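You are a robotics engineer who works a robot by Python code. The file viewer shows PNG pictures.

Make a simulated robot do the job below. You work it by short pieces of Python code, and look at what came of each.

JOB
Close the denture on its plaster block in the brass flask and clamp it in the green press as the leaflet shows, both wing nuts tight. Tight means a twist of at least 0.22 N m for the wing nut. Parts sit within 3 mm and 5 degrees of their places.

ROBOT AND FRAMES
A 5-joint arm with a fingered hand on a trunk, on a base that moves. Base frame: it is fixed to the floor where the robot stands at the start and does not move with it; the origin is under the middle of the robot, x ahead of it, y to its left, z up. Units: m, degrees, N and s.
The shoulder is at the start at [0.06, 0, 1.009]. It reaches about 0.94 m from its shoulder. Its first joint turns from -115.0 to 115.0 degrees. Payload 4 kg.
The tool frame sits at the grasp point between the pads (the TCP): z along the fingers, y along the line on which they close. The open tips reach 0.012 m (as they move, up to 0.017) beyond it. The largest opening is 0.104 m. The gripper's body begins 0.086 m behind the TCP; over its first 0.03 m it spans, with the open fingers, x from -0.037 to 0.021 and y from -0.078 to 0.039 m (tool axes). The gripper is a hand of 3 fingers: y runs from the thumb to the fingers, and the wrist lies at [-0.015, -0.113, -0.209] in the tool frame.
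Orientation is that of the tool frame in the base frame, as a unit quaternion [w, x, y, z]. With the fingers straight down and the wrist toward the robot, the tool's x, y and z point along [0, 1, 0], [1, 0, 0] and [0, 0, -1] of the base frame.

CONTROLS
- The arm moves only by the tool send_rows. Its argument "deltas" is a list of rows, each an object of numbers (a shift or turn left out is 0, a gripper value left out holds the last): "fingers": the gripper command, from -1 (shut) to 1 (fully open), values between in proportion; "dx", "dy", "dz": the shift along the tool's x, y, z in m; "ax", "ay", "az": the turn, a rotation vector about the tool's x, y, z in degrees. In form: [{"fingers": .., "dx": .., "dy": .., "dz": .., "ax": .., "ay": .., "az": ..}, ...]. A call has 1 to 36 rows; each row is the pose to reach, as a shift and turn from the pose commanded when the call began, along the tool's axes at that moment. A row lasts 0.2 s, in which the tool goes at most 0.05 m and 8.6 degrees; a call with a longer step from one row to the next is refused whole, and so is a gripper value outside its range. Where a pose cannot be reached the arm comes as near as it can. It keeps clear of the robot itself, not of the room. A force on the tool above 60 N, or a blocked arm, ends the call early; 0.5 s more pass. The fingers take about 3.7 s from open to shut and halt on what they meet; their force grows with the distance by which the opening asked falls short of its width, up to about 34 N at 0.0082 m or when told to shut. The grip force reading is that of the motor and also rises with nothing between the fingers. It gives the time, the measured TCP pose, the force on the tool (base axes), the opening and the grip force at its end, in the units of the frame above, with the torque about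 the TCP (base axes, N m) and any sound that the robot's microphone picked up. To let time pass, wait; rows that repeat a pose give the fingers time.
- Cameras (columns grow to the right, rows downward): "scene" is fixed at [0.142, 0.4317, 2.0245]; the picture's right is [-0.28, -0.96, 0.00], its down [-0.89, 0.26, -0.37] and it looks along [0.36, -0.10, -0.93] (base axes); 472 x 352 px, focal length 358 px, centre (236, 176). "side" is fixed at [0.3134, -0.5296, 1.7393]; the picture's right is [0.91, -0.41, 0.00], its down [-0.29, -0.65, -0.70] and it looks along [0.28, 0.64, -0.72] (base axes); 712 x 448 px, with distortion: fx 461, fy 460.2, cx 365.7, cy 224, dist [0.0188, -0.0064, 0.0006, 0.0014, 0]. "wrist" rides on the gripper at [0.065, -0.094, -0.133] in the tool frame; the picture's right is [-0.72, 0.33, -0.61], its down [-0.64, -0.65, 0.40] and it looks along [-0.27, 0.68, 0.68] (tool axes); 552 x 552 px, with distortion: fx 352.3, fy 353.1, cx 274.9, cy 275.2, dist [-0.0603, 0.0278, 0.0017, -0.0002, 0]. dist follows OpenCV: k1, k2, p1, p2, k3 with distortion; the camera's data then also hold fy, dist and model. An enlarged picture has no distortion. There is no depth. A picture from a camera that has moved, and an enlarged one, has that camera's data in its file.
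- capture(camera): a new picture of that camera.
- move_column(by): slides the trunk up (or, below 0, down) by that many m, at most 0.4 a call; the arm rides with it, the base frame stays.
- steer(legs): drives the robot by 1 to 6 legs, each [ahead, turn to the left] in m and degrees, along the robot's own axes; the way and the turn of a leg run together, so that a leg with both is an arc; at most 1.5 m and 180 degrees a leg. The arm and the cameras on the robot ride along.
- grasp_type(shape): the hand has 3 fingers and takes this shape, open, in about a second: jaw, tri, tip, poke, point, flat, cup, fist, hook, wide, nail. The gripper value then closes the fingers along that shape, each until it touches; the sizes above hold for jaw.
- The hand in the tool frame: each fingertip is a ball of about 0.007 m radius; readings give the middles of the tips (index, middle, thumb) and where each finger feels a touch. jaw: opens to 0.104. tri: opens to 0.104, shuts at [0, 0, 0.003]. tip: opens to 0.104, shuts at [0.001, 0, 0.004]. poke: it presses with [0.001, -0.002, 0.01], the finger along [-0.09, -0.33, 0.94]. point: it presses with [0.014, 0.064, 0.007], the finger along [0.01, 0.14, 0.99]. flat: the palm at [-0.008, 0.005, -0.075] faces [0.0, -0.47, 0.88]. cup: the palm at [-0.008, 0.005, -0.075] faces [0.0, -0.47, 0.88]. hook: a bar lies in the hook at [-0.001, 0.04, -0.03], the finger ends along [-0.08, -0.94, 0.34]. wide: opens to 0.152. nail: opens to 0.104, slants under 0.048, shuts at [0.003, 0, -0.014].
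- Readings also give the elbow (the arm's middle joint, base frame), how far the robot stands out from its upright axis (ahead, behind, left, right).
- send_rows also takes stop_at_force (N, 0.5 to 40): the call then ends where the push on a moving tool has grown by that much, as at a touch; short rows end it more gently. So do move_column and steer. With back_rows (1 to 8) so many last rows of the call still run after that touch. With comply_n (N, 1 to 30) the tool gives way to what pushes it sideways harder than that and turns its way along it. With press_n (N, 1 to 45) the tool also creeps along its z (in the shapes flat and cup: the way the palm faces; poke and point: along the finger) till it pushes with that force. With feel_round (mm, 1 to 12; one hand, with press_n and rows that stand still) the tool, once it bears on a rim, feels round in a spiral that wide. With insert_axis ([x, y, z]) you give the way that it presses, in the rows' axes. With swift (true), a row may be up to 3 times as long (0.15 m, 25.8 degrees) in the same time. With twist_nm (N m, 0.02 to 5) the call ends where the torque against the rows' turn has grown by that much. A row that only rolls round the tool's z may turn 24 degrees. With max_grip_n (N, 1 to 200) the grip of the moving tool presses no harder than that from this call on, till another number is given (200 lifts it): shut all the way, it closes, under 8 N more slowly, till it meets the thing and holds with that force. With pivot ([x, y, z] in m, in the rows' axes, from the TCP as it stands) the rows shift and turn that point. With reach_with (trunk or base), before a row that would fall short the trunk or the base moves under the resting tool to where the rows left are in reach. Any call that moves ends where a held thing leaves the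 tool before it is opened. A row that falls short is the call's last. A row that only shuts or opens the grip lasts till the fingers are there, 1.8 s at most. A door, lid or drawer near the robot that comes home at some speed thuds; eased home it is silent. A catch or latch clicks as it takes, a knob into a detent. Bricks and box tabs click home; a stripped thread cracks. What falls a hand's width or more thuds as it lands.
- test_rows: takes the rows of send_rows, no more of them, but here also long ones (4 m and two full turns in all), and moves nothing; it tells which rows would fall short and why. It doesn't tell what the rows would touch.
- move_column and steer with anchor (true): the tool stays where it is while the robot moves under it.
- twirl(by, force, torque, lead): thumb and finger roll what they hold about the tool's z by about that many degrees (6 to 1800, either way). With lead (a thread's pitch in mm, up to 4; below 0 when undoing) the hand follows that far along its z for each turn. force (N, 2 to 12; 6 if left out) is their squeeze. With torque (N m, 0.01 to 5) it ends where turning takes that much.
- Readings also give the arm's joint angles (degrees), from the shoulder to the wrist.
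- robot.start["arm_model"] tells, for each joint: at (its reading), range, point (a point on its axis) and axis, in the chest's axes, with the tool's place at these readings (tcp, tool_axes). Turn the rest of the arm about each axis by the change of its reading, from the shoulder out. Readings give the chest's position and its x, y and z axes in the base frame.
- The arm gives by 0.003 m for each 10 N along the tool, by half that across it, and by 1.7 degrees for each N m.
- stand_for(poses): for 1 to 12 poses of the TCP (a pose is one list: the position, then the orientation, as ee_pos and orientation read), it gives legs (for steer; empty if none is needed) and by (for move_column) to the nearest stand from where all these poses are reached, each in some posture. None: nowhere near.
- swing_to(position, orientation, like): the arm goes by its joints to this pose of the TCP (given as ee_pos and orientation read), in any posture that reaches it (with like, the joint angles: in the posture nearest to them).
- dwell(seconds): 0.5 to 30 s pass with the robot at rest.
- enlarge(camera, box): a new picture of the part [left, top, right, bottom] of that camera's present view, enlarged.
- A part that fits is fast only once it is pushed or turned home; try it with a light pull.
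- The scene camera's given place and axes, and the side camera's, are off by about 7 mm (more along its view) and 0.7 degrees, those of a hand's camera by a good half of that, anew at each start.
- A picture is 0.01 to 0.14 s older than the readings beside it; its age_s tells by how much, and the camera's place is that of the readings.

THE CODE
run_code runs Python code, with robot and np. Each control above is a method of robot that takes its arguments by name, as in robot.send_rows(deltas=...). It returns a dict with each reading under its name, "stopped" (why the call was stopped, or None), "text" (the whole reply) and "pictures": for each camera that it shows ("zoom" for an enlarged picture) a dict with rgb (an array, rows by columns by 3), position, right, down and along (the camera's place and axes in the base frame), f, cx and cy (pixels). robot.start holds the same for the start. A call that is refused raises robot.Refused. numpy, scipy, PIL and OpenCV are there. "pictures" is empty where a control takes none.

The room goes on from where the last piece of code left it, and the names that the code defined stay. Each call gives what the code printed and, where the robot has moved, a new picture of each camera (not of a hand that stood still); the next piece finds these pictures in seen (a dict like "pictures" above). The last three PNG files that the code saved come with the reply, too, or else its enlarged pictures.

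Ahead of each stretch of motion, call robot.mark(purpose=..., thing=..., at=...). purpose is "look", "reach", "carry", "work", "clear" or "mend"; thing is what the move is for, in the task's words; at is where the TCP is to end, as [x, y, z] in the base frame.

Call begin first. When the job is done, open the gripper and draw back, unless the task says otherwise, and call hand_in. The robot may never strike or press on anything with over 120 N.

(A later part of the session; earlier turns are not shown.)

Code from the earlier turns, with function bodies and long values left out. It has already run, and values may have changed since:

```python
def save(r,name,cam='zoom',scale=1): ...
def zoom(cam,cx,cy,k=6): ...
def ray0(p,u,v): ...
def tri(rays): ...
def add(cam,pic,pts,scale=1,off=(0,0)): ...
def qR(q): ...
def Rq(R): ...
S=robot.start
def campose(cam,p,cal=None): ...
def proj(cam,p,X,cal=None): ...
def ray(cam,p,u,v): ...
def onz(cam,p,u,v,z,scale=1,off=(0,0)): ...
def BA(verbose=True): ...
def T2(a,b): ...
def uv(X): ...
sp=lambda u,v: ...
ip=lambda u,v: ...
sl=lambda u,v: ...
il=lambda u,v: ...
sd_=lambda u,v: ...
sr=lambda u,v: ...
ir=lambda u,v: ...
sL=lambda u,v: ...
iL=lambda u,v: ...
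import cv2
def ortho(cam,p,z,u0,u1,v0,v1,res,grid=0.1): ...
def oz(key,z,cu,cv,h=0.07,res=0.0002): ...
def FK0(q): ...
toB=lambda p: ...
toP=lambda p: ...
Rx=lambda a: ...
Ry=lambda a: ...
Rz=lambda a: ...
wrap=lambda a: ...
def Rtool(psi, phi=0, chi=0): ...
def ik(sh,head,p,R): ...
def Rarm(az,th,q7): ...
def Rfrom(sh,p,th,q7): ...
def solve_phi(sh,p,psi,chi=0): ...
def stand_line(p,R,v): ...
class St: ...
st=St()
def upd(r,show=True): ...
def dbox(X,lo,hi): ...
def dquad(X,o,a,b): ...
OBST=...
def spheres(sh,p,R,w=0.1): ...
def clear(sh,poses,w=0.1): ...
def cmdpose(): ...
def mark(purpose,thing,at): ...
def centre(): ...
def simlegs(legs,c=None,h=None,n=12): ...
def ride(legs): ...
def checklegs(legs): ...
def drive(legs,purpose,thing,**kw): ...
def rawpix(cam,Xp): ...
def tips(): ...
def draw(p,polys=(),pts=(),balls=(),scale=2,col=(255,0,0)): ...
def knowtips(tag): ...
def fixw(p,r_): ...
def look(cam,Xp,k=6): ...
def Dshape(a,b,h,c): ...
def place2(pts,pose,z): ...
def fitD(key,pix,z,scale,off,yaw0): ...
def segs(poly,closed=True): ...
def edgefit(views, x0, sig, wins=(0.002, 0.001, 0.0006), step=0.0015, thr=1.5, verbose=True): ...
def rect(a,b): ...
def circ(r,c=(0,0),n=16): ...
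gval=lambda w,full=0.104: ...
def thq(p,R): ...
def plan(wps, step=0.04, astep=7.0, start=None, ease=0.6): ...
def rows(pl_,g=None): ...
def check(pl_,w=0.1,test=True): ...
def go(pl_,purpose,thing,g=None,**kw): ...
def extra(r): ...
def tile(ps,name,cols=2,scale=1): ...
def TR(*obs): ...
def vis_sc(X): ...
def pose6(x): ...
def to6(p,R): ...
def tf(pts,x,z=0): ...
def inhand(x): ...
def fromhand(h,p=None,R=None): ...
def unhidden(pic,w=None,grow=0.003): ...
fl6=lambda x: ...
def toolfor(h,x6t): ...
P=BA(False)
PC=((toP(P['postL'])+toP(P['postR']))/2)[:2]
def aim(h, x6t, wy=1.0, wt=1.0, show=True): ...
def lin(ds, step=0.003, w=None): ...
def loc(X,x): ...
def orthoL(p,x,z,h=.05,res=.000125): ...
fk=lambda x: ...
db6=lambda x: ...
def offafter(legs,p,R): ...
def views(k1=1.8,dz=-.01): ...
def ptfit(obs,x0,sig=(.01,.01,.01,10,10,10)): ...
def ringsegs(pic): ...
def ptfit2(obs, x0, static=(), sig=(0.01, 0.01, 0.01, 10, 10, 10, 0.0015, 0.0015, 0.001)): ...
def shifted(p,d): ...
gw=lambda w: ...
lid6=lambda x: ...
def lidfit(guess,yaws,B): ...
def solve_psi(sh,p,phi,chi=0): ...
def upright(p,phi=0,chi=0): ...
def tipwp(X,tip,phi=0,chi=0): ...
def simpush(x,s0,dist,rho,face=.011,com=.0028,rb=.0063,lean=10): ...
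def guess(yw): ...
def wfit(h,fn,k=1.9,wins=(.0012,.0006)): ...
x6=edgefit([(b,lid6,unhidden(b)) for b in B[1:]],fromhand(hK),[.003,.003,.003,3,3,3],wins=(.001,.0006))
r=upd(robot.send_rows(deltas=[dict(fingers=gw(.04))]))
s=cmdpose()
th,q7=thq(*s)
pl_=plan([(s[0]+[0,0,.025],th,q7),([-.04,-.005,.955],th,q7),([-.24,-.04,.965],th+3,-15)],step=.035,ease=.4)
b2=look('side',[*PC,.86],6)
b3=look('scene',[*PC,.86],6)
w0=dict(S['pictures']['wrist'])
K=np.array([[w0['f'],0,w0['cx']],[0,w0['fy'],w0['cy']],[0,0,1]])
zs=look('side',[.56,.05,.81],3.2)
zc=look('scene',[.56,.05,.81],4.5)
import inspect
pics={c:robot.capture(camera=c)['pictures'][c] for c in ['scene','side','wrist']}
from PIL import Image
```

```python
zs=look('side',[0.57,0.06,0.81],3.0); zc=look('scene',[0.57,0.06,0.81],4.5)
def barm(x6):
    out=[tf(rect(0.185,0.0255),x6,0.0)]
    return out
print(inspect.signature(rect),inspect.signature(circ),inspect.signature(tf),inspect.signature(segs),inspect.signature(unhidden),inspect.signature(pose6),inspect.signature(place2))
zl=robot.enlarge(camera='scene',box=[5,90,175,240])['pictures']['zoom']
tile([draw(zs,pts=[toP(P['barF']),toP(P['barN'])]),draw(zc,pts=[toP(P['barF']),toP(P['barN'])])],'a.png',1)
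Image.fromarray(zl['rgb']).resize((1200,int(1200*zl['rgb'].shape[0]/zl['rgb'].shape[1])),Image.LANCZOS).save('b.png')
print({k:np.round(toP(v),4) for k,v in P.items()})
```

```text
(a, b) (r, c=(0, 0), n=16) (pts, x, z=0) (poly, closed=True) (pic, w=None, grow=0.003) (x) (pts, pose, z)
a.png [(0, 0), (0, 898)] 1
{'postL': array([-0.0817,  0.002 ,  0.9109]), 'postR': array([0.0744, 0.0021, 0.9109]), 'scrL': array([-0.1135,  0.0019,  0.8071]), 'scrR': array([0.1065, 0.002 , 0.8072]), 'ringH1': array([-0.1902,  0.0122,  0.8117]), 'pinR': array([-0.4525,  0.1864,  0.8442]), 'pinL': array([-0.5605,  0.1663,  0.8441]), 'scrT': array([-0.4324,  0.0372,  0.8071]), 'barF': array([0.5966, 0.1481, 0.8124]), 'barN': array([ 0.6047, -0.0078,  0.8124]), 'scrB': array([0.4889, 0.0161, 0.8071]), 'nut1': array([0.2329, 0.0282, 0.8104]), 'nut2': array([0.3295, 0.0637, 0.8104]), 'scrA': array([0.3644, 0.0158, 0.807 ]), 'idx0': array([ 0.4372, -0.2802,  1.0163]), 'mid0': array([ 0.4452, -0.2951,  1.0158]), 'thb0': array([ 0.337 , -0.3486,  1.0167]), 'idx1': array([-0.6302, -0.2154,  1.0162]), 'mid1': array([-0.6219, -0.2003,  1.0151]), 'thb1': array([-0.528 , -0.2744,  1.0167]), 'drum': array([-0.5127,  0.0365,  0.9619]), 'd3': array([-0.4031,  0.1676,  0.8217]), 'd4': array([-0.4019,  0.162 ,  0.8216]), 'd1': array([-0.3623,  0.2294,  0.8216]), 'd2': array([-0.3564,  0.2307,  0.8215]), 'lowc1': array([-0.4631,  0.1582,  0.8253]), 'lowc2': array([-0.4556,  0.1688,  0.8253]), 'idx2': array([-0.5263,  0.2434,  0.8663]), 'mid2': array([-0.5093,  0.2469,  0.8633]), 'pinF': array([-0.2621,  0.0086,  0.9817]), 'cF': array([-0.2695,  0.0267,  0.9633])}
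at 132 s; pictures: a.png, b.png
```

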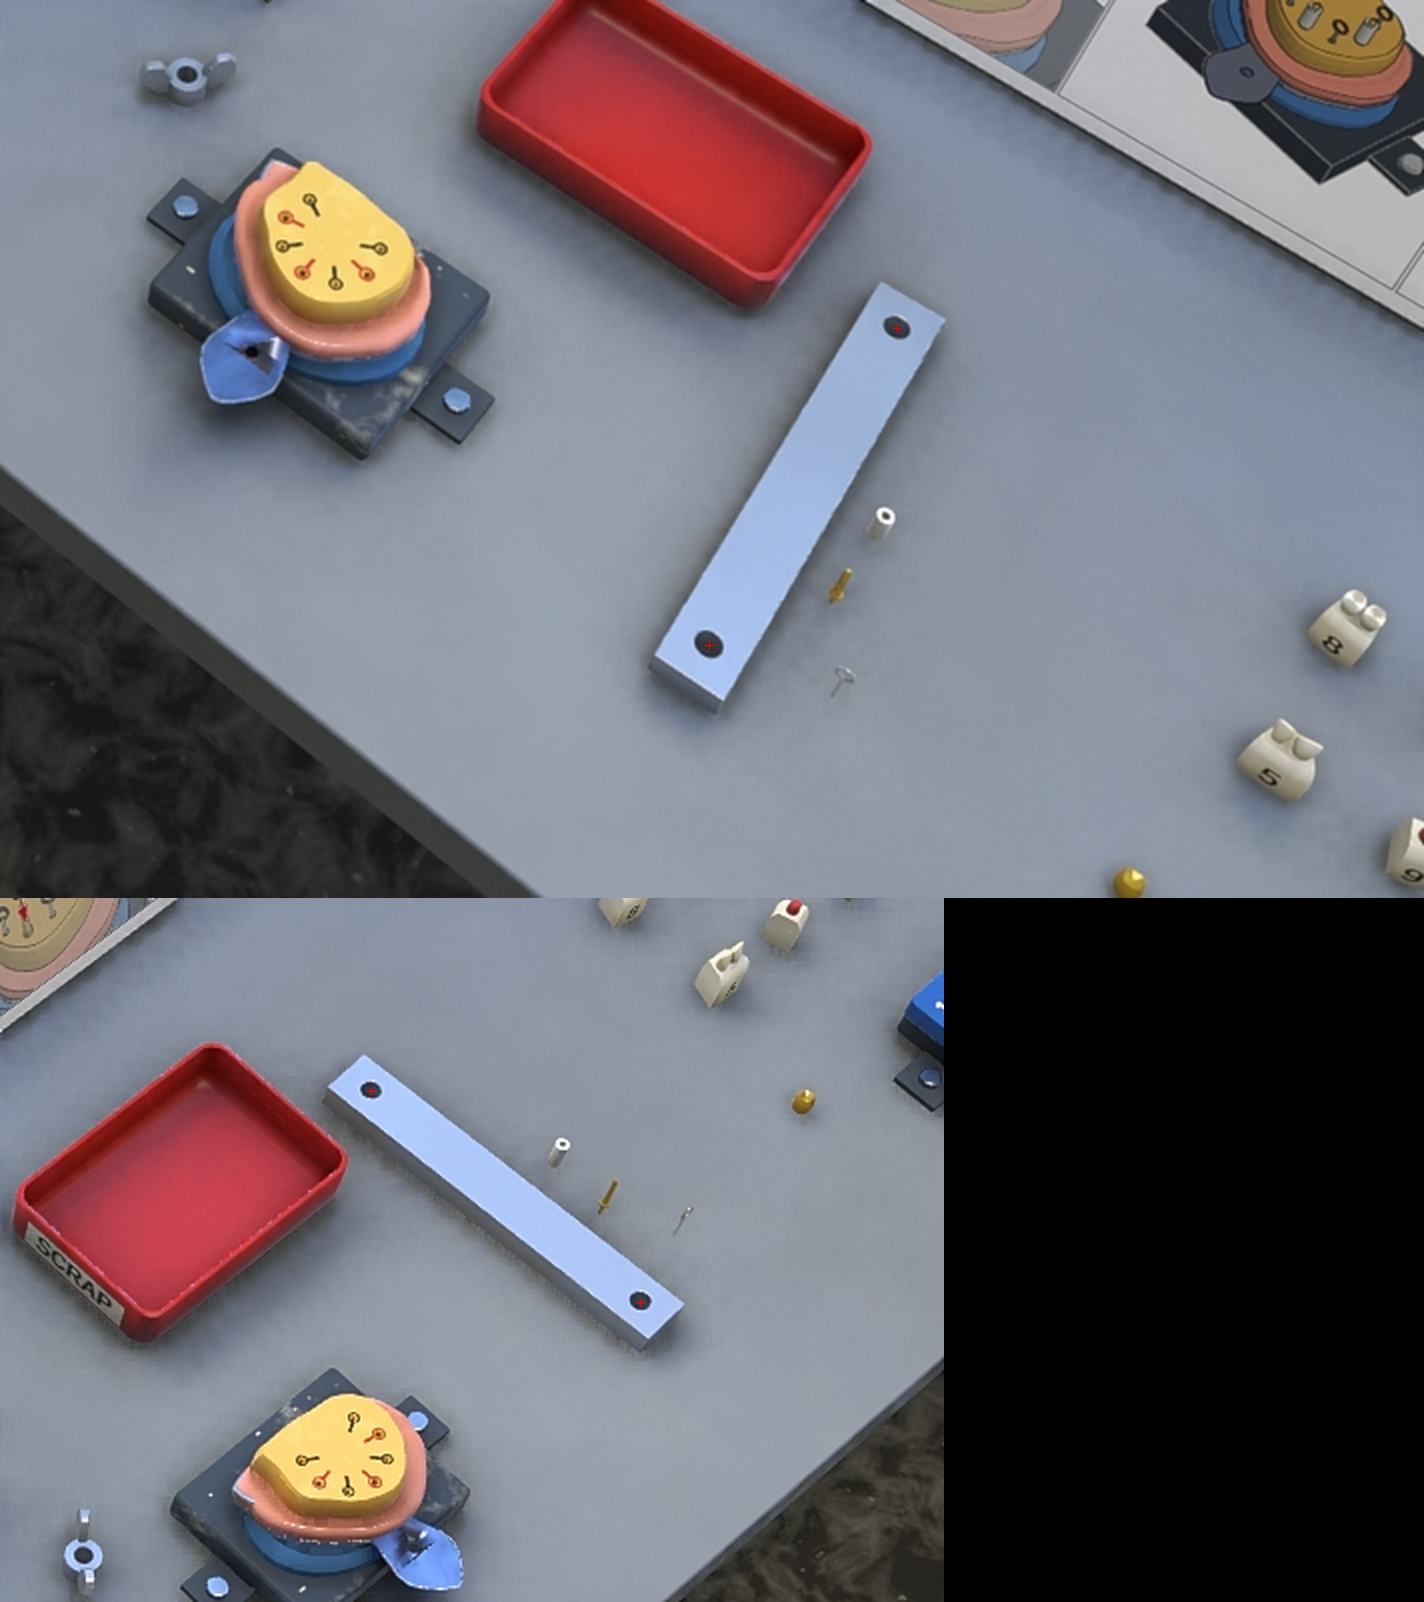

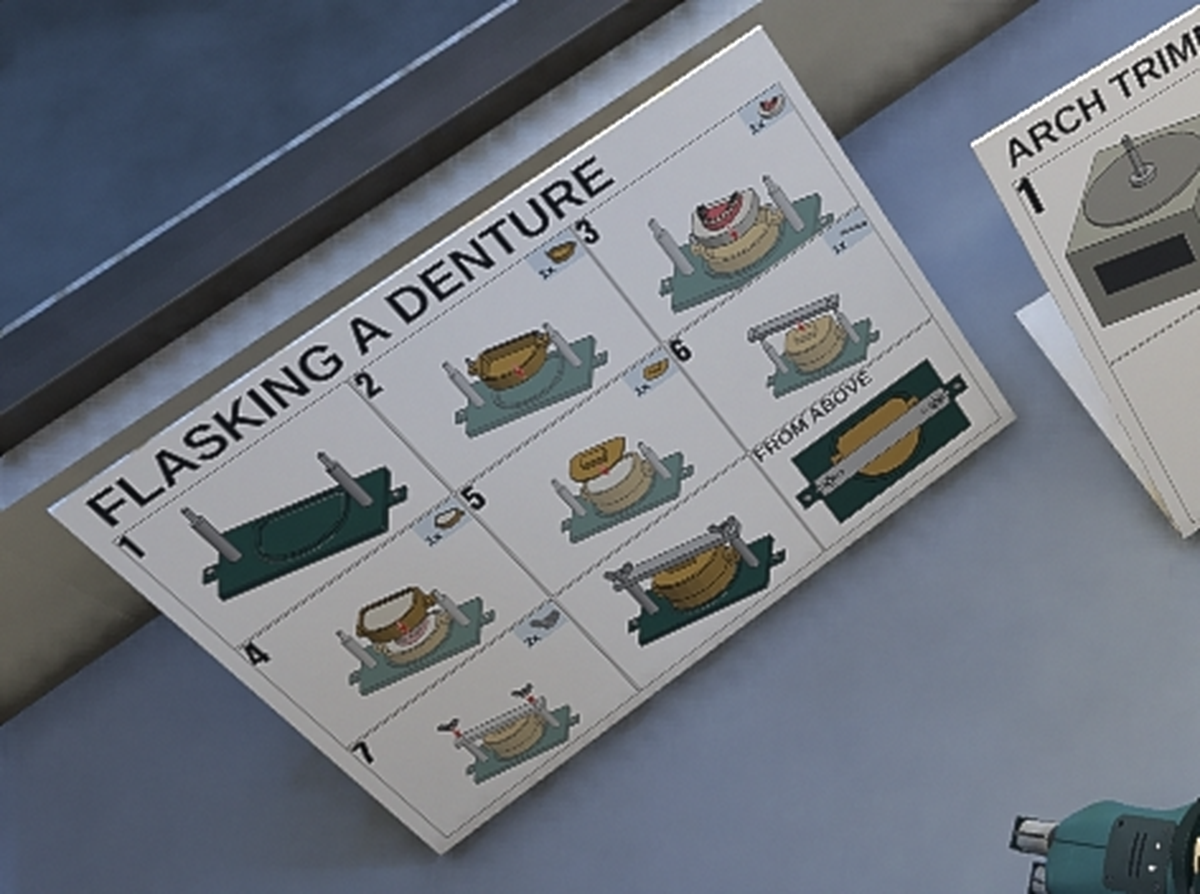

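```python
from scipy.optimize import minimize
def dragsim(c,ang,hole_s,path,sup):
    # quasi-static: pin at bar coordinate hole_s follows path; sup: support points in bar frame
    c=np.array(c,float); a=np.radians(ang); out=[]
    for p0,p1 in zip(path[:-1],path[1:]):
        n=int(np.linalg.norm(np.subtract(p1,p0))/0.001)+1
        d=(np.array(p1)-np.array(p0))/n
        for i in range(n):
            Rm=np.array([[np.cos(a),-np.sin(a)],[np.sin(a),np.cos(a)]])
            h=c+Rm@np.array([hole_s,0]); r=(sup@Rm.T+c)-h
            ws=np.linspace(-0.02,0.02,4001)
            cost=np.linalg.norm(d[None,None,:]+ws[:,None,None]*np.stack([-r[:,1],r[:,0]],1)[None],axis=2).sum(1)
            w=ws[cost.argmin()]; a+=w; h=h+d
            c=h-np.array([np.cos(a),np.sin(a)])*hole_s
            out.append((c.copy(),np.degrees(a)))
    return out
bF=toP(P['barF']); bN=toP(P['barN']); bc=(bF+bN)[:2]/2; ba=np.degrees(np.arctan2(*(bF-bN)[[1,0]]))
supU=np.array([[x,y] for x in np.linspace(-0.09,0.09,19) for y in(-0.01,0.01)])
supC=np.array([[x,y] for x in (-0.0925,0.0925) for y in(-0.0127,0.0127)])
for tgt in [(0.518,-0.013),(0.512,-0.018),(0.508,-0.024),(0.50,-0.035)]:
  for sup in (supU,supC):
    o=dragsim(bc,ba,-0.078,[bN[:2],tgt],sup); c,a=o[-1]
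    def dist(pt):
        m=1
        for c_,a_ in o:
            Rm=Rz(a_)[:2,:2]; l=Rm.T@(np.array(pt)-c_); m=min(m,np.linalg.norm(np.maximum(np.abs(l)-[0.0925,0.0128],0)))
        return round(m*1000,1)
    print(tgt,c.round(4),round(a,1),'sleeve',dist((0.628,0.07)),'tray',dist((0.555,0.121)),'tab',dist((0.499,0.005)),'plate',dist((0.476,-0.024)))
for su in (1.0,1.05,1.10,1.155,1.18):
    sh=np.array([su,-0.4137,1.009]); p=np.array([0.552,0.05,0.812])
    print(su,[round(solve_psi(sh,p,ph,-1.5),1) for ph in (0,-2,-4)], ik(sh,180.6,p,Rtool(solve_psi(sh,p,0,-1.5),0,-1.5)))
print(tips())
```

```text
(0.518, -0.013) [0.5628 0.0509] 54.9 sleeve 14.9 tray 30.2 tab 13.1 plate 24.1
(0.518, -0.013) [0.5503 0.058 ] 65.6 sleeve 15.1 tray 9.0 tab 11.9 plate 24.5
(0.512, -0.018) [0.5588 0.0444] 53.1 sleeve 14.9 tray 30.2 tab 11.4 plate 17.2
(0.512, -0.018) [0.5459 0.0523] 64.2 sleeve 15.1 tray 8.9 tab 8.9 plate 18.2
(0.508, -0.024) [0.5557 0.0378] 52.3 sleeve 14.9 tray 30.2 tab 12.0 plate 13.5
(0.508, -0.024) [0.5426 0.0459] 63.6 sleeve 15.1 tray 9.5 tab 8.1 plate 15.9
(0.5, -0.035) [0.5493 0.0255] 50.8 sleeve 14.9 tray 30.2 tab 13.2 plate 12.7
(0.5, -0.035) [0.5361 0.0342] 62.4 sleeve 15.1 tray 10.7 tab 6.6 plate 13.5
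1.0 [132.7, 135.4, 138.1] {'q': array([47.9296, 40.4967, 94.5837,  6.4247, -0.0046]), 'az': np.float64(132.67042118961663), 'th': np.float64(141.5050983901471), 'off': np.float64(1.7997510896574412e-14), 'D': np.float64(0.5256819522962389), 'ok': np.True_, 'elbow': array([ 0.8314, -0.2308,  1.2428]), 'w': array([ 0.6438, -0.0272,  1.0182])}
1.05 [135.8, 138.5, 141.2] {'q': array([44.8299, 45.4093, 85.2206, 10.8751, -0.0046]), 'az': np.float64(135.77009302160303), 'th': np.float64(141.5050983901471), 'off': np.float64(4.000671885640244e-16), 'D': np.float64(0.5613782856549587), 'ok': np.True_, 'elbow': array([ 0.8581, -0.2269,  1.2206]), 'w': array([ 0.6478, -0.0222,  1.0182])}
1.1 [138.6, 141.3, 144.0] {'q': array([42.0431, 51.1843, 74.1358, 16.185 , -0.0046]), 'az': np.float64(138.556933153223), 'th': np.float64(141.5050983901471), 'off': np.float64(4.427944719862892e-15), 'D': np.float64(0.5987844724074359), 'ok': np.True_, 'elbow': array([ 0.8843, -0.2232,  1.1926]), 'w': array([ 0.6512, -0.0174,  1.0182])}
1.155 [141.3, 144.0, 146.7] {'q': array([39.2982, 59.1976, 58.6512, 23.6563, -0.0046]), 'az': np.float64(141.30179854663038), 'th': np.float64(141.5050983901471), 'off': np.float64(1.7454586967099983e-14), 'D': np.float64(0.6416047835468703), 'ok': np.True_, 'elbow': array([ 0.9126, -0.2195,  1.1507]), 'w': array([ 0.6543, -0.0126,  1.0182])}
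1.18 [142.5, 145.2, 147.9] {'q': array([38.1505, 63.9425, 49.44  , 28.1226, -0.0046]), 'az': np.float64(142.44952148607902), 'th': np.float64(141.5050983901471), 'off': np.float64(1.7848737355248635e-14), 'D': np.float64(0.6615733323882894), 'ok': np.True_, 'elbow': array([ 0.9253, -0.2179,  1.1245]), 'w': array([ 0.6555, -0.0105,  1.0182])}
[[-0.2736 -0.0048  0.9602]
 [-0.2605  0.0052  0.9632]
 [-0.2119 -0.0767  0.9657]]
at 132 s; pictures: none, as the robot has not moved
```

```python
def boxd(pt,u0,u1,v0,v1): return np.hypot(max(u0-pt[0],0,pt[0]-u1),max(v0-pt[1],0,pt[1]-v1))
for tgt in [(0.514,-0.016),(0.522,0.0),(0.528,0.012),(0.53,0.025),(0.528,0.04),(0.52,0.055),(0.51,0.065)]:
  for sup in (supU,supC):
    o=dragsim(bc,ba,-0.078,[bN[:2],tgt],sup); c,a=o[-1]
    def dist(pt):
        m=1
        for c_,a_ in o:
            Rm=Rz(a_)[:2,:2]; l=Rm.T@(np.array(pt)-c_); m=min(m,np.linalg.norm(np.maximum(np.abs(l)-[0.0925,0.0128],0)))
        return round(m*1000,1)
    n=np.array([-np.sin(np.radians(a)),np.cos(np.radians(a))]); t=np.array([n[1],-n[0]])
    f=[c+n*0.028+t*s for s in(-0.006,0.011)]; th=c-n*0.028
    print(tgt,c.round(4),round(a,1),'sleeve',dist((0.628,0.07)),'tray',dist((0.555,0.121)),'tab',dist((0.499,0.005)),dist((0.499,0.028)),'plate',dist((0.476,0.06)),'| fing-tray',round(min(boxd(x,0.44,0.555,0.121,0.2) for x in f)*1000-7,1),'thumb-pin',round(min(np.linalg.norm(th-np.array(q)) for q in[(0.628,0.07),(0.628,0.035)])*1000-10,1))
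```

```text
(0.514, -0.016) [0.5602 0.0469] 53.7 sleeve 14.9 tray 30.2 tab 11.7 25.3 plate 62.8 | fing-tray 41.7 thumb-pin 35.5
(0.514, -0.016) [0.5474 0.0545] 64.6 sleeve 15.1 tray 8.8 tab 9.7 19.6 plate 54.1 | fing-tray 37.6 thumb-pin 45.8
(0.522, 0.0) [0.5663 0.0642] 55.4 sleeve 14.9 tray 28.8 tab 8.9 22.0 plate 59.1 | fing-tray 24.8 thumb-pin 30.8
(0.522, 0.0) [0.554  0.0712] 65.8 sleeve 15.1 tray 6.8 tab 10.2 19.7 plate 53.8 | fing-tray 21.3 thumb-pin 39.5
(0.528, 0.012) [0.5709 0.0772] 56.6 sleeve 14.9 tray 24.6 tab 10.5 20.2 plate 57.0 | fing-tray 12.2 thumb-pin 24.7
(0.528, 0.012) [0.5585 0.0838] 67.0 sleeve 15.1 tray 5.0 tab 11.6 20.1 plate 53.8 | fing-tray 9.1 thumb-pin 33.8
(0.53, 0.025) [0.5738 0.0896] 55.9 sleeve 14.8 tray 20.4 tab 19.5 14.5 plate 51.5 | fing-tray -0.2 thumb-pin 21.3
(0.53, 0.025) [0.5603 0.0969] 67.2 sleeve 15.0 tray 1.4 tab 17.9 16.9 plate 50.5 | fing-tray -3.9 thumb-pin 34.9
(0.528, 0.04) [0.5752 0.1021] 52.8 sleeve 14.8 tray 14.7 tab 30.9 13.0 plate 40.7 | fing-tray -2.4 thumb-pin 24.1
(0.528, 0.04) [0.5598 0.1113] 66.0 sleeve 15.0 tray 0.0 tab 28.7 12.1 plate 42.8 | fing-tray -7.0 thumb-pin 42.1
(0.52, 0.055) [0.5735 0.1118] 46.7 sleeve 14.8 tray 6.9 tab 36.8 19.6 plate 25.6 | fing-tray -7.0 thumb-pin 31.0
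(0.52, 0.055) [0.5561 0.1242] 62.4 sleeve 15.0 tray 0.0 tab 35.2 17.4 plate 28.5 | fing-tray -7.0 thumb-pin 52.6
(0.51, 0.065) [0.5693 0.1157] 40.5 sleeve 14.8 tray 0.5 tab 38.4 19.5 plate 15.6 | fing-tray -7.0 thumb-pin 37.3
(0.51, 0.065) [0.5512 0.1313] 58.2 sleeve 15.0 tray 0.0 tab 36.6 19.0 plate 15.5 | fing-tray -7.0 thumb-pin 60.6
at 132 s; pictures: none, as the robot has not moved
```

```python
legs=[[-1.22,1.0]]
print(ride(legs))
print(checklegs(legs))
```

```text
[(array([-0.05  , -0.4261,  1.0109]), array([-0.2413, -0.0392,  0.9672]), array([[-0.7803, -0.6088,  0.1432],
       [-0.6069,  0.7924,  0.062 ],
       [-0.1512, -0.0385, -0.9877]]), array([ 0.01  , -0.4254]), np.float64(180.59042605906419)), (array([ 0.0517, -0.425 ,  1.0109]), array([-0.1402, -0.0385,  0.9672]), array([[-0.7794, -0.61  ,  0.1431],
       [-0.608 ,  0.7915,  0.0622],
       [-0.1512, -0.0385, -0.9877]]), array([ 0.1117, -0.4243]), np.float64(180.67375939239753)), (array([ 0.1533, -0.4238,  1.0109]), array([-0.0391, -0.0375,  0.9672]), array([[-0.7785, -0.6111,  0.143 ],
       [-0.6091,  0.7906,  0.0625],
       [-0.1512, -0.0385, -0.9877]]), array([ 0.2133, -0.423 ]), np.float64(180.75709272573087)), (array([ 0.255 , -0.4225,  1.0109]), array([ 0.062 , -0.0365,  0.9672]), array([[-0.7776, -0.6123,  0.1429],
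       [-0.6103,  0.7897,  0.0627],
       [-0.1512, -0.0385, -0.9877]]), array([ 0.315 , -0.4216]), np.float64(180.8404260590642)), (array([ 0.3567, -0.421 ,  1.0109]), array([ 0.1631, -0.0353,  0.9672]), array([[-0.7768, -0.6134,  0.1428],
       [-0.6114,  0.7888,  0.0629],
       [-0.1512, -0.0385, -0.9877]]), array([ 0.4166, -0.4201]), np.float64(180.92375939239756)), (array([ 0.4583, -0.4194,  1.0109]), array([ 0.2642, -0.034 ,  0.9672]), array([[-0.7759, -0.6145,  0.1427],
       [-0.6125,  0.7879,  0.0631],
       [-0.1512, -0.0385, -0.9877]]), array([ 0.5183, -0.4184]), np.float64(181.0070927257309)), (array([ 0.56  , -0.4176,  1.0109]), array([ 0.3652, -0.0325,  0.9672]), array([[-0.775 , -0.6157,  0.1426],
       [-0.6136,  0.787 ,  0.0633],
       [-0.1512, -0.0385, -0.9877]]), array([ 0.62  , -0.4165]), np.float64(181.09042605906424)), (array([ 0.6616, -0.4157,  1.0109]), array([ 0.4663, -0.0308,  0.9672]), array([[-0.7741, -0.6168,  0.1425],
       [-0.6148,  0.7862,  0.0635],
       [-0.1512, -0.0385, -0.9877]]), array([ 0.7216, -0.4145]), np.float64(181.17375939239759)), (array([ 0.7633, -0.4136,  1.0109]), array([ 0.5674, -0.029 ,  0.9672]), array([[-0.7732, -0.618 ,  0.1425],
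       [-0.6159,  0.7853,  0.0637],
       [-0.1512, -0.0385, -0.9877]]), array([ 0.8232, -0.4123]), np.float64(181.25709272573093)), (array([ 0.8649, -0.4114,  1.0109]), array([ 0.6685, -0.0271,  0.9672]), array([[-0.7723, -0.6191,  0.1424],
       [-0.617 ,  0.7844,  0.0639],
       [-0.1512, -0.0385, -0.9877]]), array([ 0.9249, -0.41  ]), np.float64(181.34042605906427)), (array([ 0.9665, -0.4091,  1.0109]), array([ 0.7696, -0.025 ,  0.9672]), array([[-0.7714, -0.6203,  0.1423],
       [-0.6181,  0.7835,  0.0641],
       [-0.1512, -0.0385, -0.9877]]), array([ 1.0265, -0.4076]), np.float64(181.4237593923976)), (array([ 1.0682, -0.4065,  1.0109]), array([ 0.8707, -0.0228,  0.9672]), array([[-0.7705, -0.6214,  0.1422],
       [-0.6193,  0.7825,  0.0643],
       [-0.1512, -0.0385, -0.9877]]), array([ 1.1282, -0.405 ]), np.float64(181.50709272573096)), (array([ 1.1698, -0.4039,  1.0109]), array([ 0.9717, -0.0204,  0.9672]), array([[-0.7696, -0.6225,  0.1421],
       [-0.6204,  0.7816,  0.0645],
       [-0.1512, -0.0385, -0.9877]]), array([ 1.2298, -0.4022]), np.float64(181.5904260590643))]
end sh [ 1.1698 -0.4039  1.0109] head 181.6 tcp [ 0.9717 -0.0204  0.9672] arm {'postL': (0.04, 'fing')} max v -0.402 leg 0.356 wall 0.86
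(array([ 1.1698, -0.4039,  1.0109]), array([ 0.9717, -0.0204,  0.9672]), array([[-0.7696, -0.6225,  0.1421],
       [-0.6204,  0.7816,  0.0645],
       [-0.1512, -0.0385, -0.9877]]), array([ 1.2298, -0.4022]), np.float64(181.5904260590643))
at 132 s; pictures: none, as the robot has not moved
```

```python
r=drive(legs,'reach','steel bar')
print(st.p,st.sh,st.head)
```

```text
end sh [ 1.1698 -0.4039  1.0109] head 181.6 tcp [ 0.9717 -0.0204  0.9672] arm {'postL': (0.04, 'fing')} max v -0.402 leg 0.356 wall 0.86
t 138.2 stop None p [ 0.9689 -0.0268  0.965 ] F [-0.   0.1 -1.1] T [-0.04 -0.    0.01] w 0.0776 0.1 q [65.0, -4.2, 0.0, 129.0, 0.0, 19.4, -14.9] sh [ 1.1611 -0.4137  1.0085] head 180.67
time: 138.2
[ 0.9689 -0.0268  0.965 ] [ 1.1611 -0.4137  1.0085] 180.67246237300188
at 138 s; pictures: scene, wrist, side
```

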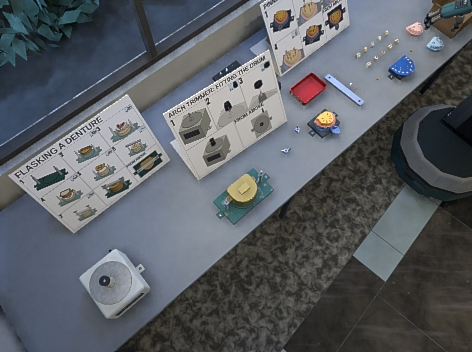

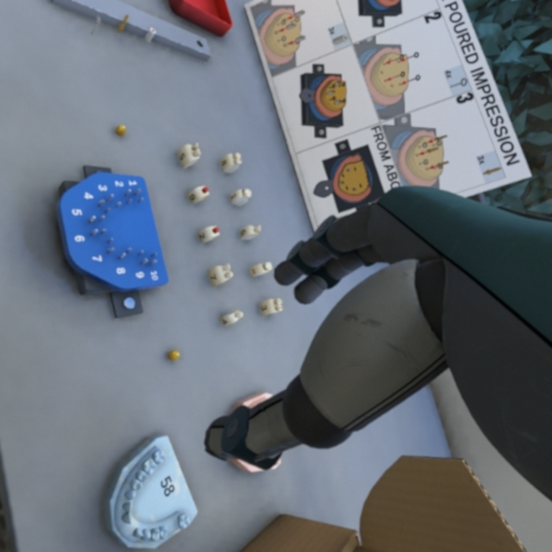

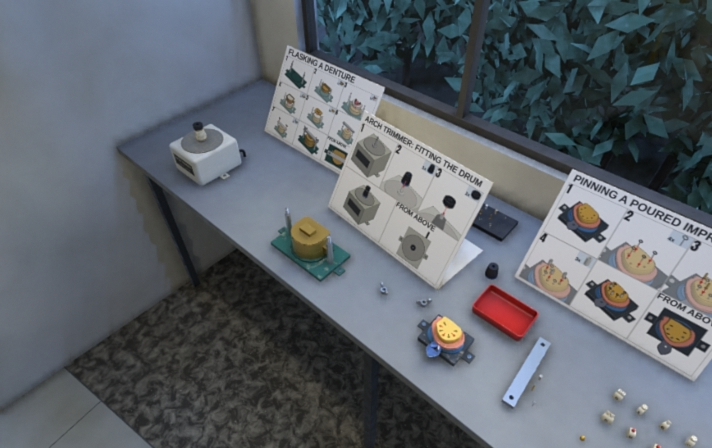

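```python
tipI=np.array(st.r['fingertips'][0]); print(st.r['fingertips'])
H0=np.array([bN[0]+0.0005,bN[1]-0.0005,0.8124])
w_h=tipwp(H0+[0,0,0.0065+0.012],tipI,-15,10)
w_m=tipwp(H0+[0.07,-0.01,0.075],tipI,-14,8)
w_e=tipwp(np.array([0.514,-0.016,0.817]),tipI,-15,10)
pl=plan([w_m,w_h]); print(len(pl)); check(pl,0.078)
pl2=plan([w_h,tipwp(H0+[0,0,0.0045],tipI,-15,10),w_e]); 
for p_,R_ in [pl[-1],pl2[-1]]:
    print((p_+np.array(st.r['fingertips'])@R_.T).round(4), ik(st.sh,st.head,p_,R_)['q'])
```

```text
[[0.0054, 0.0472, 0.0044], [-0.0114, 0.047, 0.004], [0.0, -0.0476, 0.0034]]
2
10 rows ok True qmin [ 38.  -3.  84.  20. -30.] qmax [ 62.  41. 127.  25. -16.] {}
every row is in reach
Traceback (most recent call last):
  File "code72", line 8, in <module>
    for p_,R_ in [pl[-1],pl2[-1]]:
        ^^^^^
ValueError: too many values to unpack (expected 2)
at 138 s; pictures: scene, wrist, side
```

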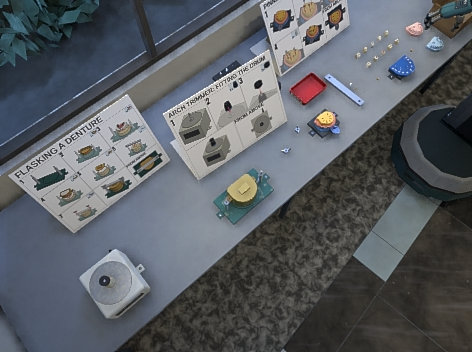

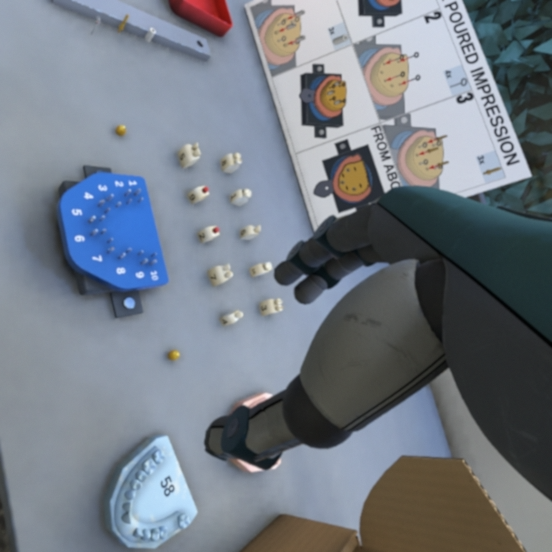

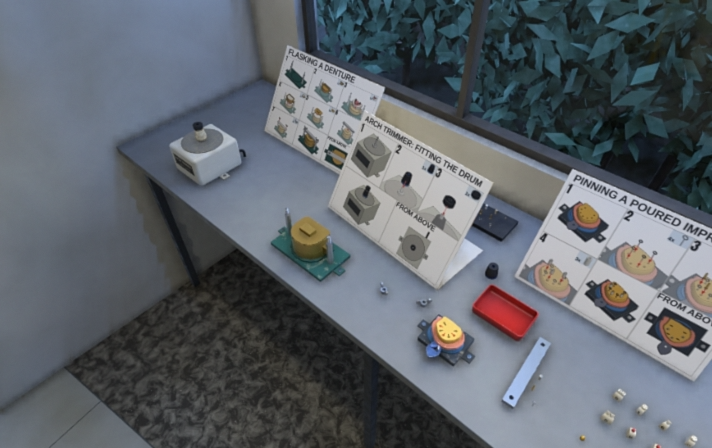

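```python
print(type(pl[0]),type(pl[1]),len(pl[0]),len(pl[1]))
print(pl[0]); print(pl[1][-1])
print(w_h)
```

```text
<class 'tuple'> <class 'list'> 2 10
(array([ 0.97  , -0.0273,  0.9657]), array([[-0.7804, -0.609 ,  0.1415],
       [-0.607 ,  0.7923,  0.0624],
       [-0.1501, -0.0372, -0.988 ]]))
(array([ 0.6504, -0.0148,  0.8447]), array([[-0.1784, -0.9584,  0.2228],
       [-0.9504,  0.2265,  0.2133],
       [-0.2549, -0.1737, -0.9512]]))
(array([ 0.6504, -0.0148,  0.8447]), np.float64(149.79617648148925), np.float64(-30.454003375095645))
at 138 s; pictures: none, as the robot has not moved
```

```python
ft=np.array(st.r['fingertips'])
pinsX=np.array([[0.628,0.07],[0.628,0.035],[0.644,0.006]])
def pinclear(pl_,ft):
    m=1
    ps=[pl_[0]]+pl_[1]
    for (p0,R0),(p1,R1) in zip(ps[:-1],ps[1:]):
        for s in np.linspace(0,1,8):
            T_=(p0+ft@R0.T)*(1-s)+(p1+ft@R1.T)*s
            for t_ in T_:
                for q in pinsX:
                    m=min(m,np.hypot(np.linalg.norm(t_[:2]-q),max(t_[2]-0.831,0))-0.01)
    return round(m*1000,1)
w_m=tipwp(H0+[0.045,-0.02,0.07],tipI,-14,8)
pl=plan([w_m,w_h]); check(pl,0.078)
pl2=plan([tipwp(H0+[0,0,0.0045],tipI,-15,10),w_e],start=pl[1][-1])
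print(pinclear(pl,ft),pinclear(pl2,ft))
for p_,R_ in pl[1][-4:]+[pl2[1][-1]]:
    print((p_+ft@R_.T).round(4).tolist(), ik(st.sh,st.head,p_,R_)['q'].round(0))
if pinclear(pl,ft)>15:
    r=go(pl,'reach','steel bar')
    zs=look('side',H0,6); zc=look('scene',H0,6); zw=look('wrist',H0,2.5)
    T_=tips()
    tile([draw(z,pts=[bN,bF],balls=T_,scale=1) for z in (zw,zs,zc)],'a.png',2)
    print(T_)
```

```text
10 rows ok True qmin [ 38.  -3.  84.  20. -30.] qmax [ 62.  41. 127.  25. -16.] {}
every row is in reach
22.1 21.2
[[0.6768, -0.0259, 0.8969], [0.682, -0.0105, 0.9012], [0.7666, -0.0533, 0.9109]] [ 41.  24. 101.  22. -26.]
[[0.6423, -0.028, 0.877], [0.6464, -0.0123, 0.8814], [0.7335, -0.0493, 0.8929]] [ 39.  30.  95.  23. -28.]
[[0.6177, -0.0168, 0.8489], [0.6211, -0.001, 0.8535], [0.7092, -0.0348, 0.8666]] [ 38.  37.  88.  24. -29.]
[[0.6052, -0.0083, 0.8309], [0.6083, 0.0076, 0.8356], [0.6968, -0.0248, 0.8497]] [ 38.  41.  84.  25. -30.]
[[0.514, -0.016, 0.817], [0.5158, 0.0, 0.8217], [0.6066, -0.0251, 0.8358]] [ 34.  55.  61.  34. -30.]
t 140.6 stop None p [ 0.6493 -0.0153  0.8453] F [-0.7  0.4 -0.3] T [0.03 0.02 0.06] w 0.0776 0.0 q [38.1, 41.3, 0.0, 83.4, 0.0, 25.2, -30.4] sh [ 1.1625 -0.4143  1.0088] head 180.66
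   fingertips: [[0.0054, 0.0472, 0.0044], [-0.0114, 0.047, 0.004], [0.0, -0.0476, 0.0034]] | joints allow a turn about the tool's z of: [0.0, 0.0]
a.png [(0, 0), (552, 0), (0, 552)] 1
[[ 0.6042 -0.0088  0.8314]
 [ 0.6072  0.007   0.8361]
 [ 0.6957 -0.0253  0.8505]]
at 141 s; pictures: scene, wrist, side, a.png
```

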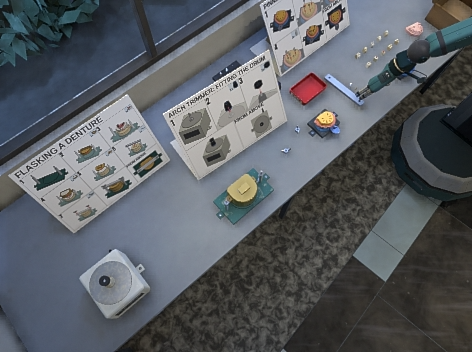

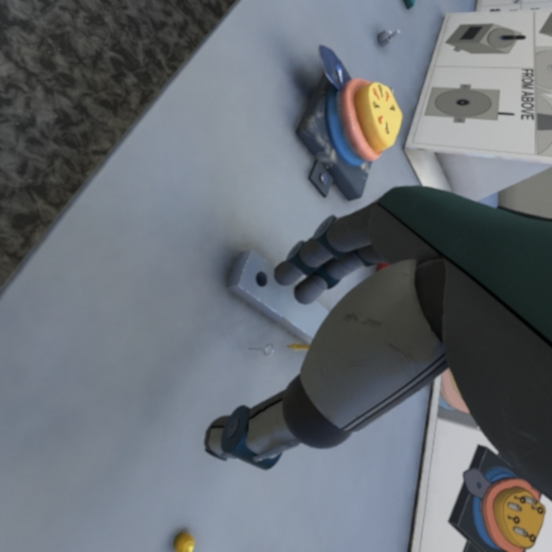

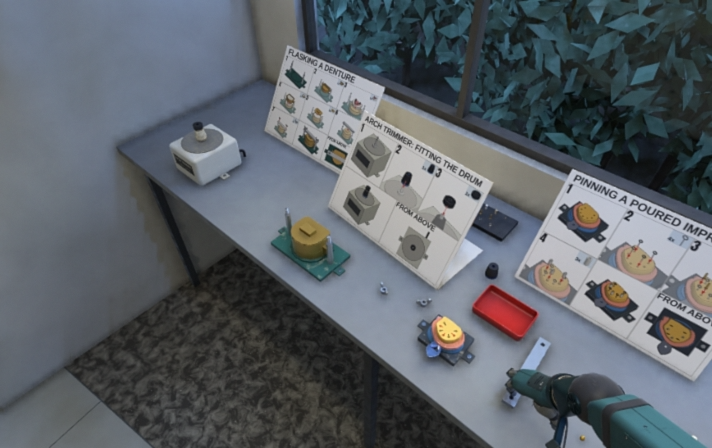

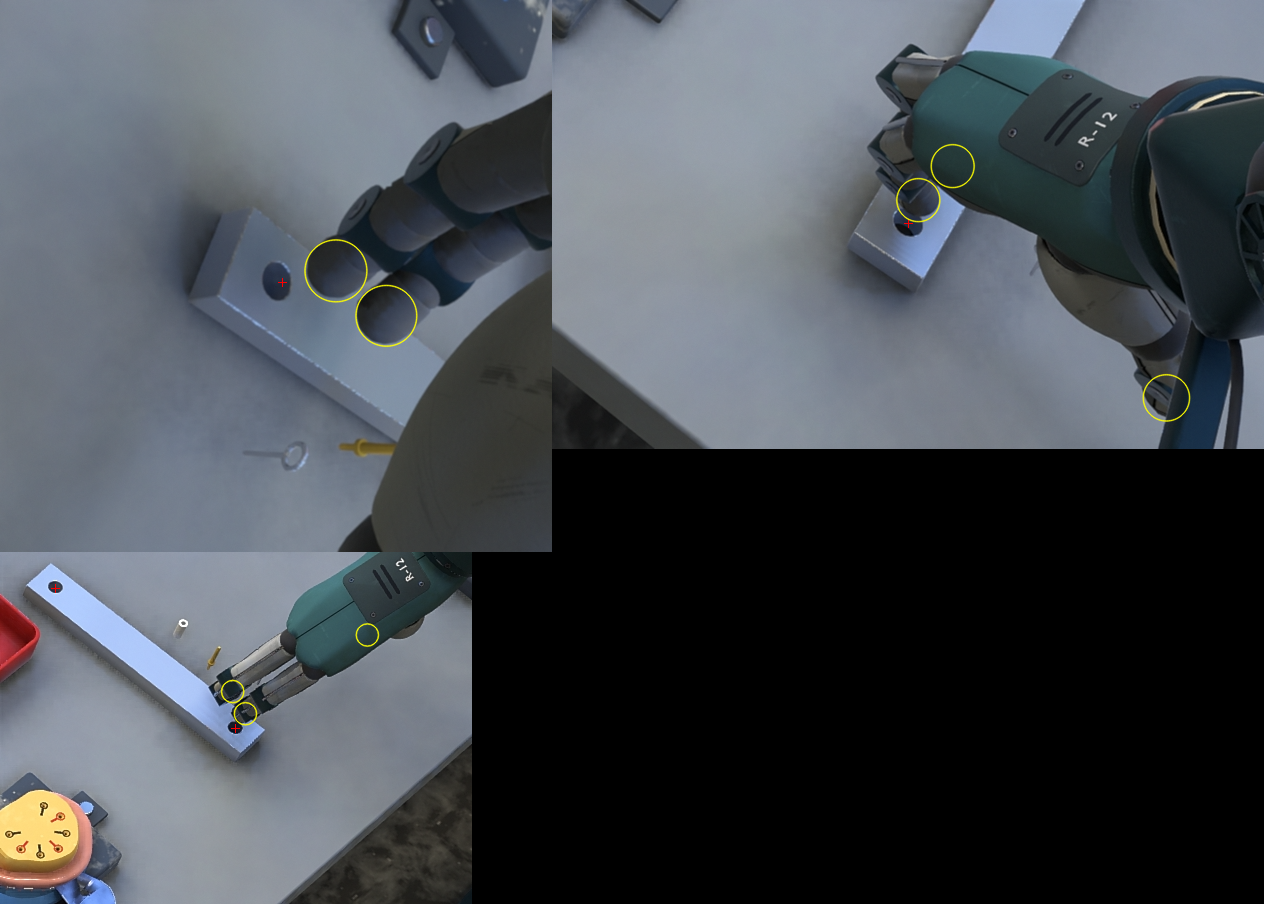

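```python
pl=lin([[0,-0.0005,-0.0155]],step=0.0026)
r=go(pl,'reach','steel bar',stop_at_force=5)
zs=look('side',H0,6); zc=look('scene',H0,6); zw=look('wrist',H0,2.5)
T_=tips(); print(T_)
tile([draw(z,pts=[bN,bF],scale=1) for z in (zw,zs,zc)],'a.png',2)
```

```text
t 142.3 stop None p [ 0.6495 -0.0149  0.8306] F [ 0.5 -0.7  3.1] T [0.07 0.15 0.02] w 0.0772 0.0 q [38.1, 42.4, 0.0, 84.2, 0.0, 22.9, -30.3] sh [ 1.1628 -0.4139  1.0086] head 180.66
   fingertips: [[0.0057, 0.0455, 0.0041], [-0.0114, 0.047, 0.004], [0.0, -0.0476, 0.0034]] | touch: [[0.0041, 0.0507, 0.0105], -, -] | joints allow a turn about the tool's z of: [0.0, 0.0]
[[ 0.6057 -0.009   0.8176]
 [ 0.6074  0.0075  0.8218]
 [ 0.6959 -0.0251  0.8354]]
a.png [(0, 0), (552, 0), (0, 552)] 1
at 142 s; pictures: scene, wrist, side, a.png
```

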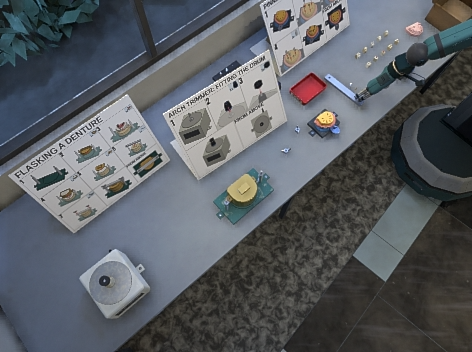

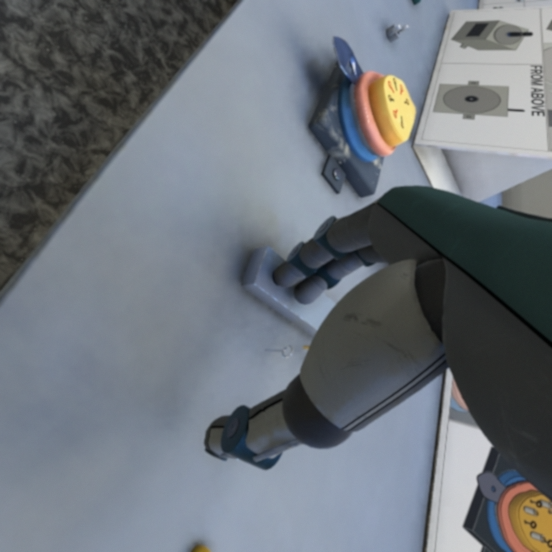

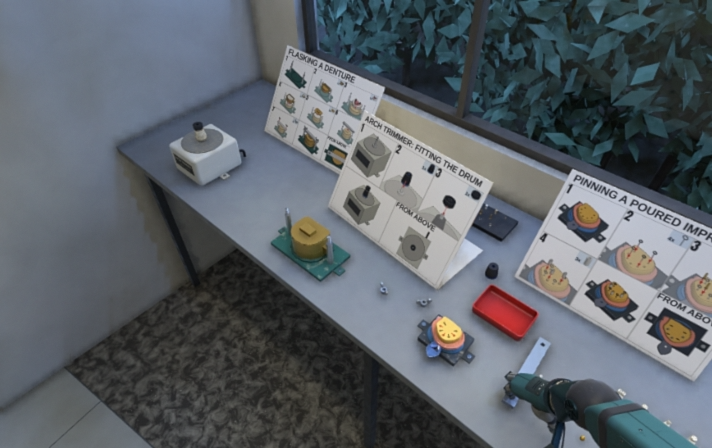

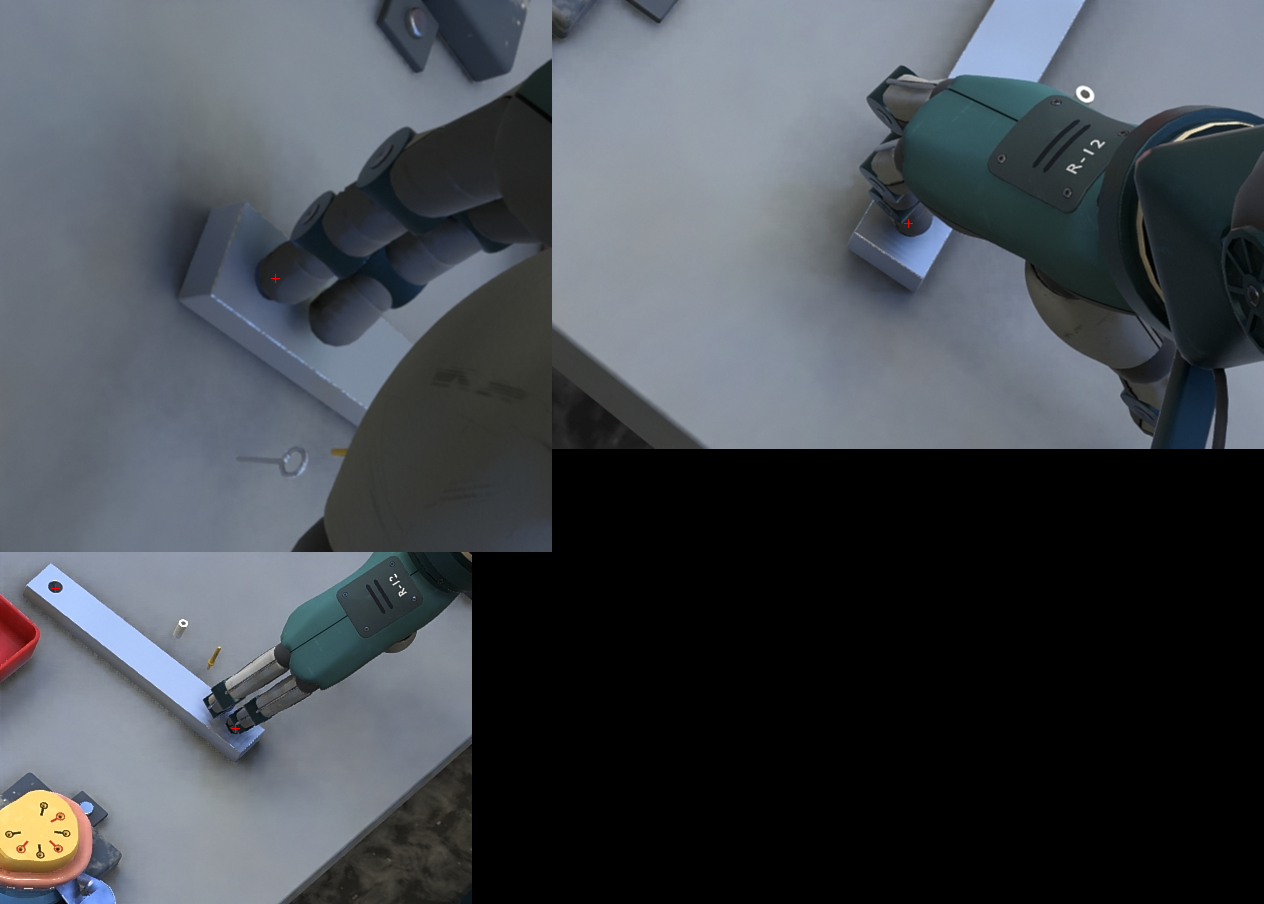

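```python
pc,Rc=cmdpose(); t0=pc+Rc@tipI; print(t0)
tE=np.array([0.5105,-0.0165,t0[2]-0.0008])
wps=[tipwp(t0+(tE-t0)*s+[0,0,-0.0008*(1-s)],tipI,-15,10) for s in (0.1,0.4,0.7,1.0)]
pl=plan(wps,step=0.010); check(pl,0.078); print(pinclear(pl,ft))
r=go(pl,'work','steel bar')
zs=look('side',[0.555,0.05,0.81],4); zc=look('scene',[0.555,0.05,0.81],6); zw=look('wrist',[0.54,0.02,0.81],1.6)
T_=tips(); print(T_)
tile([draw(z,scale=1) for z in (zw,zs,zc)],'a.png',2)
```

```text
[ 0.6052 -0.0088  0.8154]
11 rows ok True qmin [ 33.  43.  59.  24. -30.] qmax [ 38.  56.  83.  35. -30.] {'imp': (0.002, 'fing')}
every row is in reach
21.1
t 145.0 stop None p [ 0.556  -0.0197  0.83  ] F [2.4 0.6 3.6] T [ 0.03  0.16 -0.07] w 0.0772 0.0 q [33.3, 55.5, 0.0, 60.0, 0.0, 34.0, -30.0] sh [ 1.1629 -0.414   1.0095] head 180.65
   fingertips: [[0.0057, 0.0455, 0.0041], [-0.0114, 0.047, 0.004], [0.0, -0.0476, 0.0034]] | touch: [[0.0068, 0.0503, 0.0079], [-0.007, 0.0476, 0.0124], -] | joints allow a turn about the tool's z of: [0.0, 0.0]
[[ 0.5119 -0.0175  0.817 ]
 [ 0.5122 -0.0008  0.8212]
 [ 0.6031 -0.0261  0.8347]]
a.png [(0, 0), (552, 0), (0, 552)] 1
at 145 s; pictures: scene, wrist, side, a.png
```

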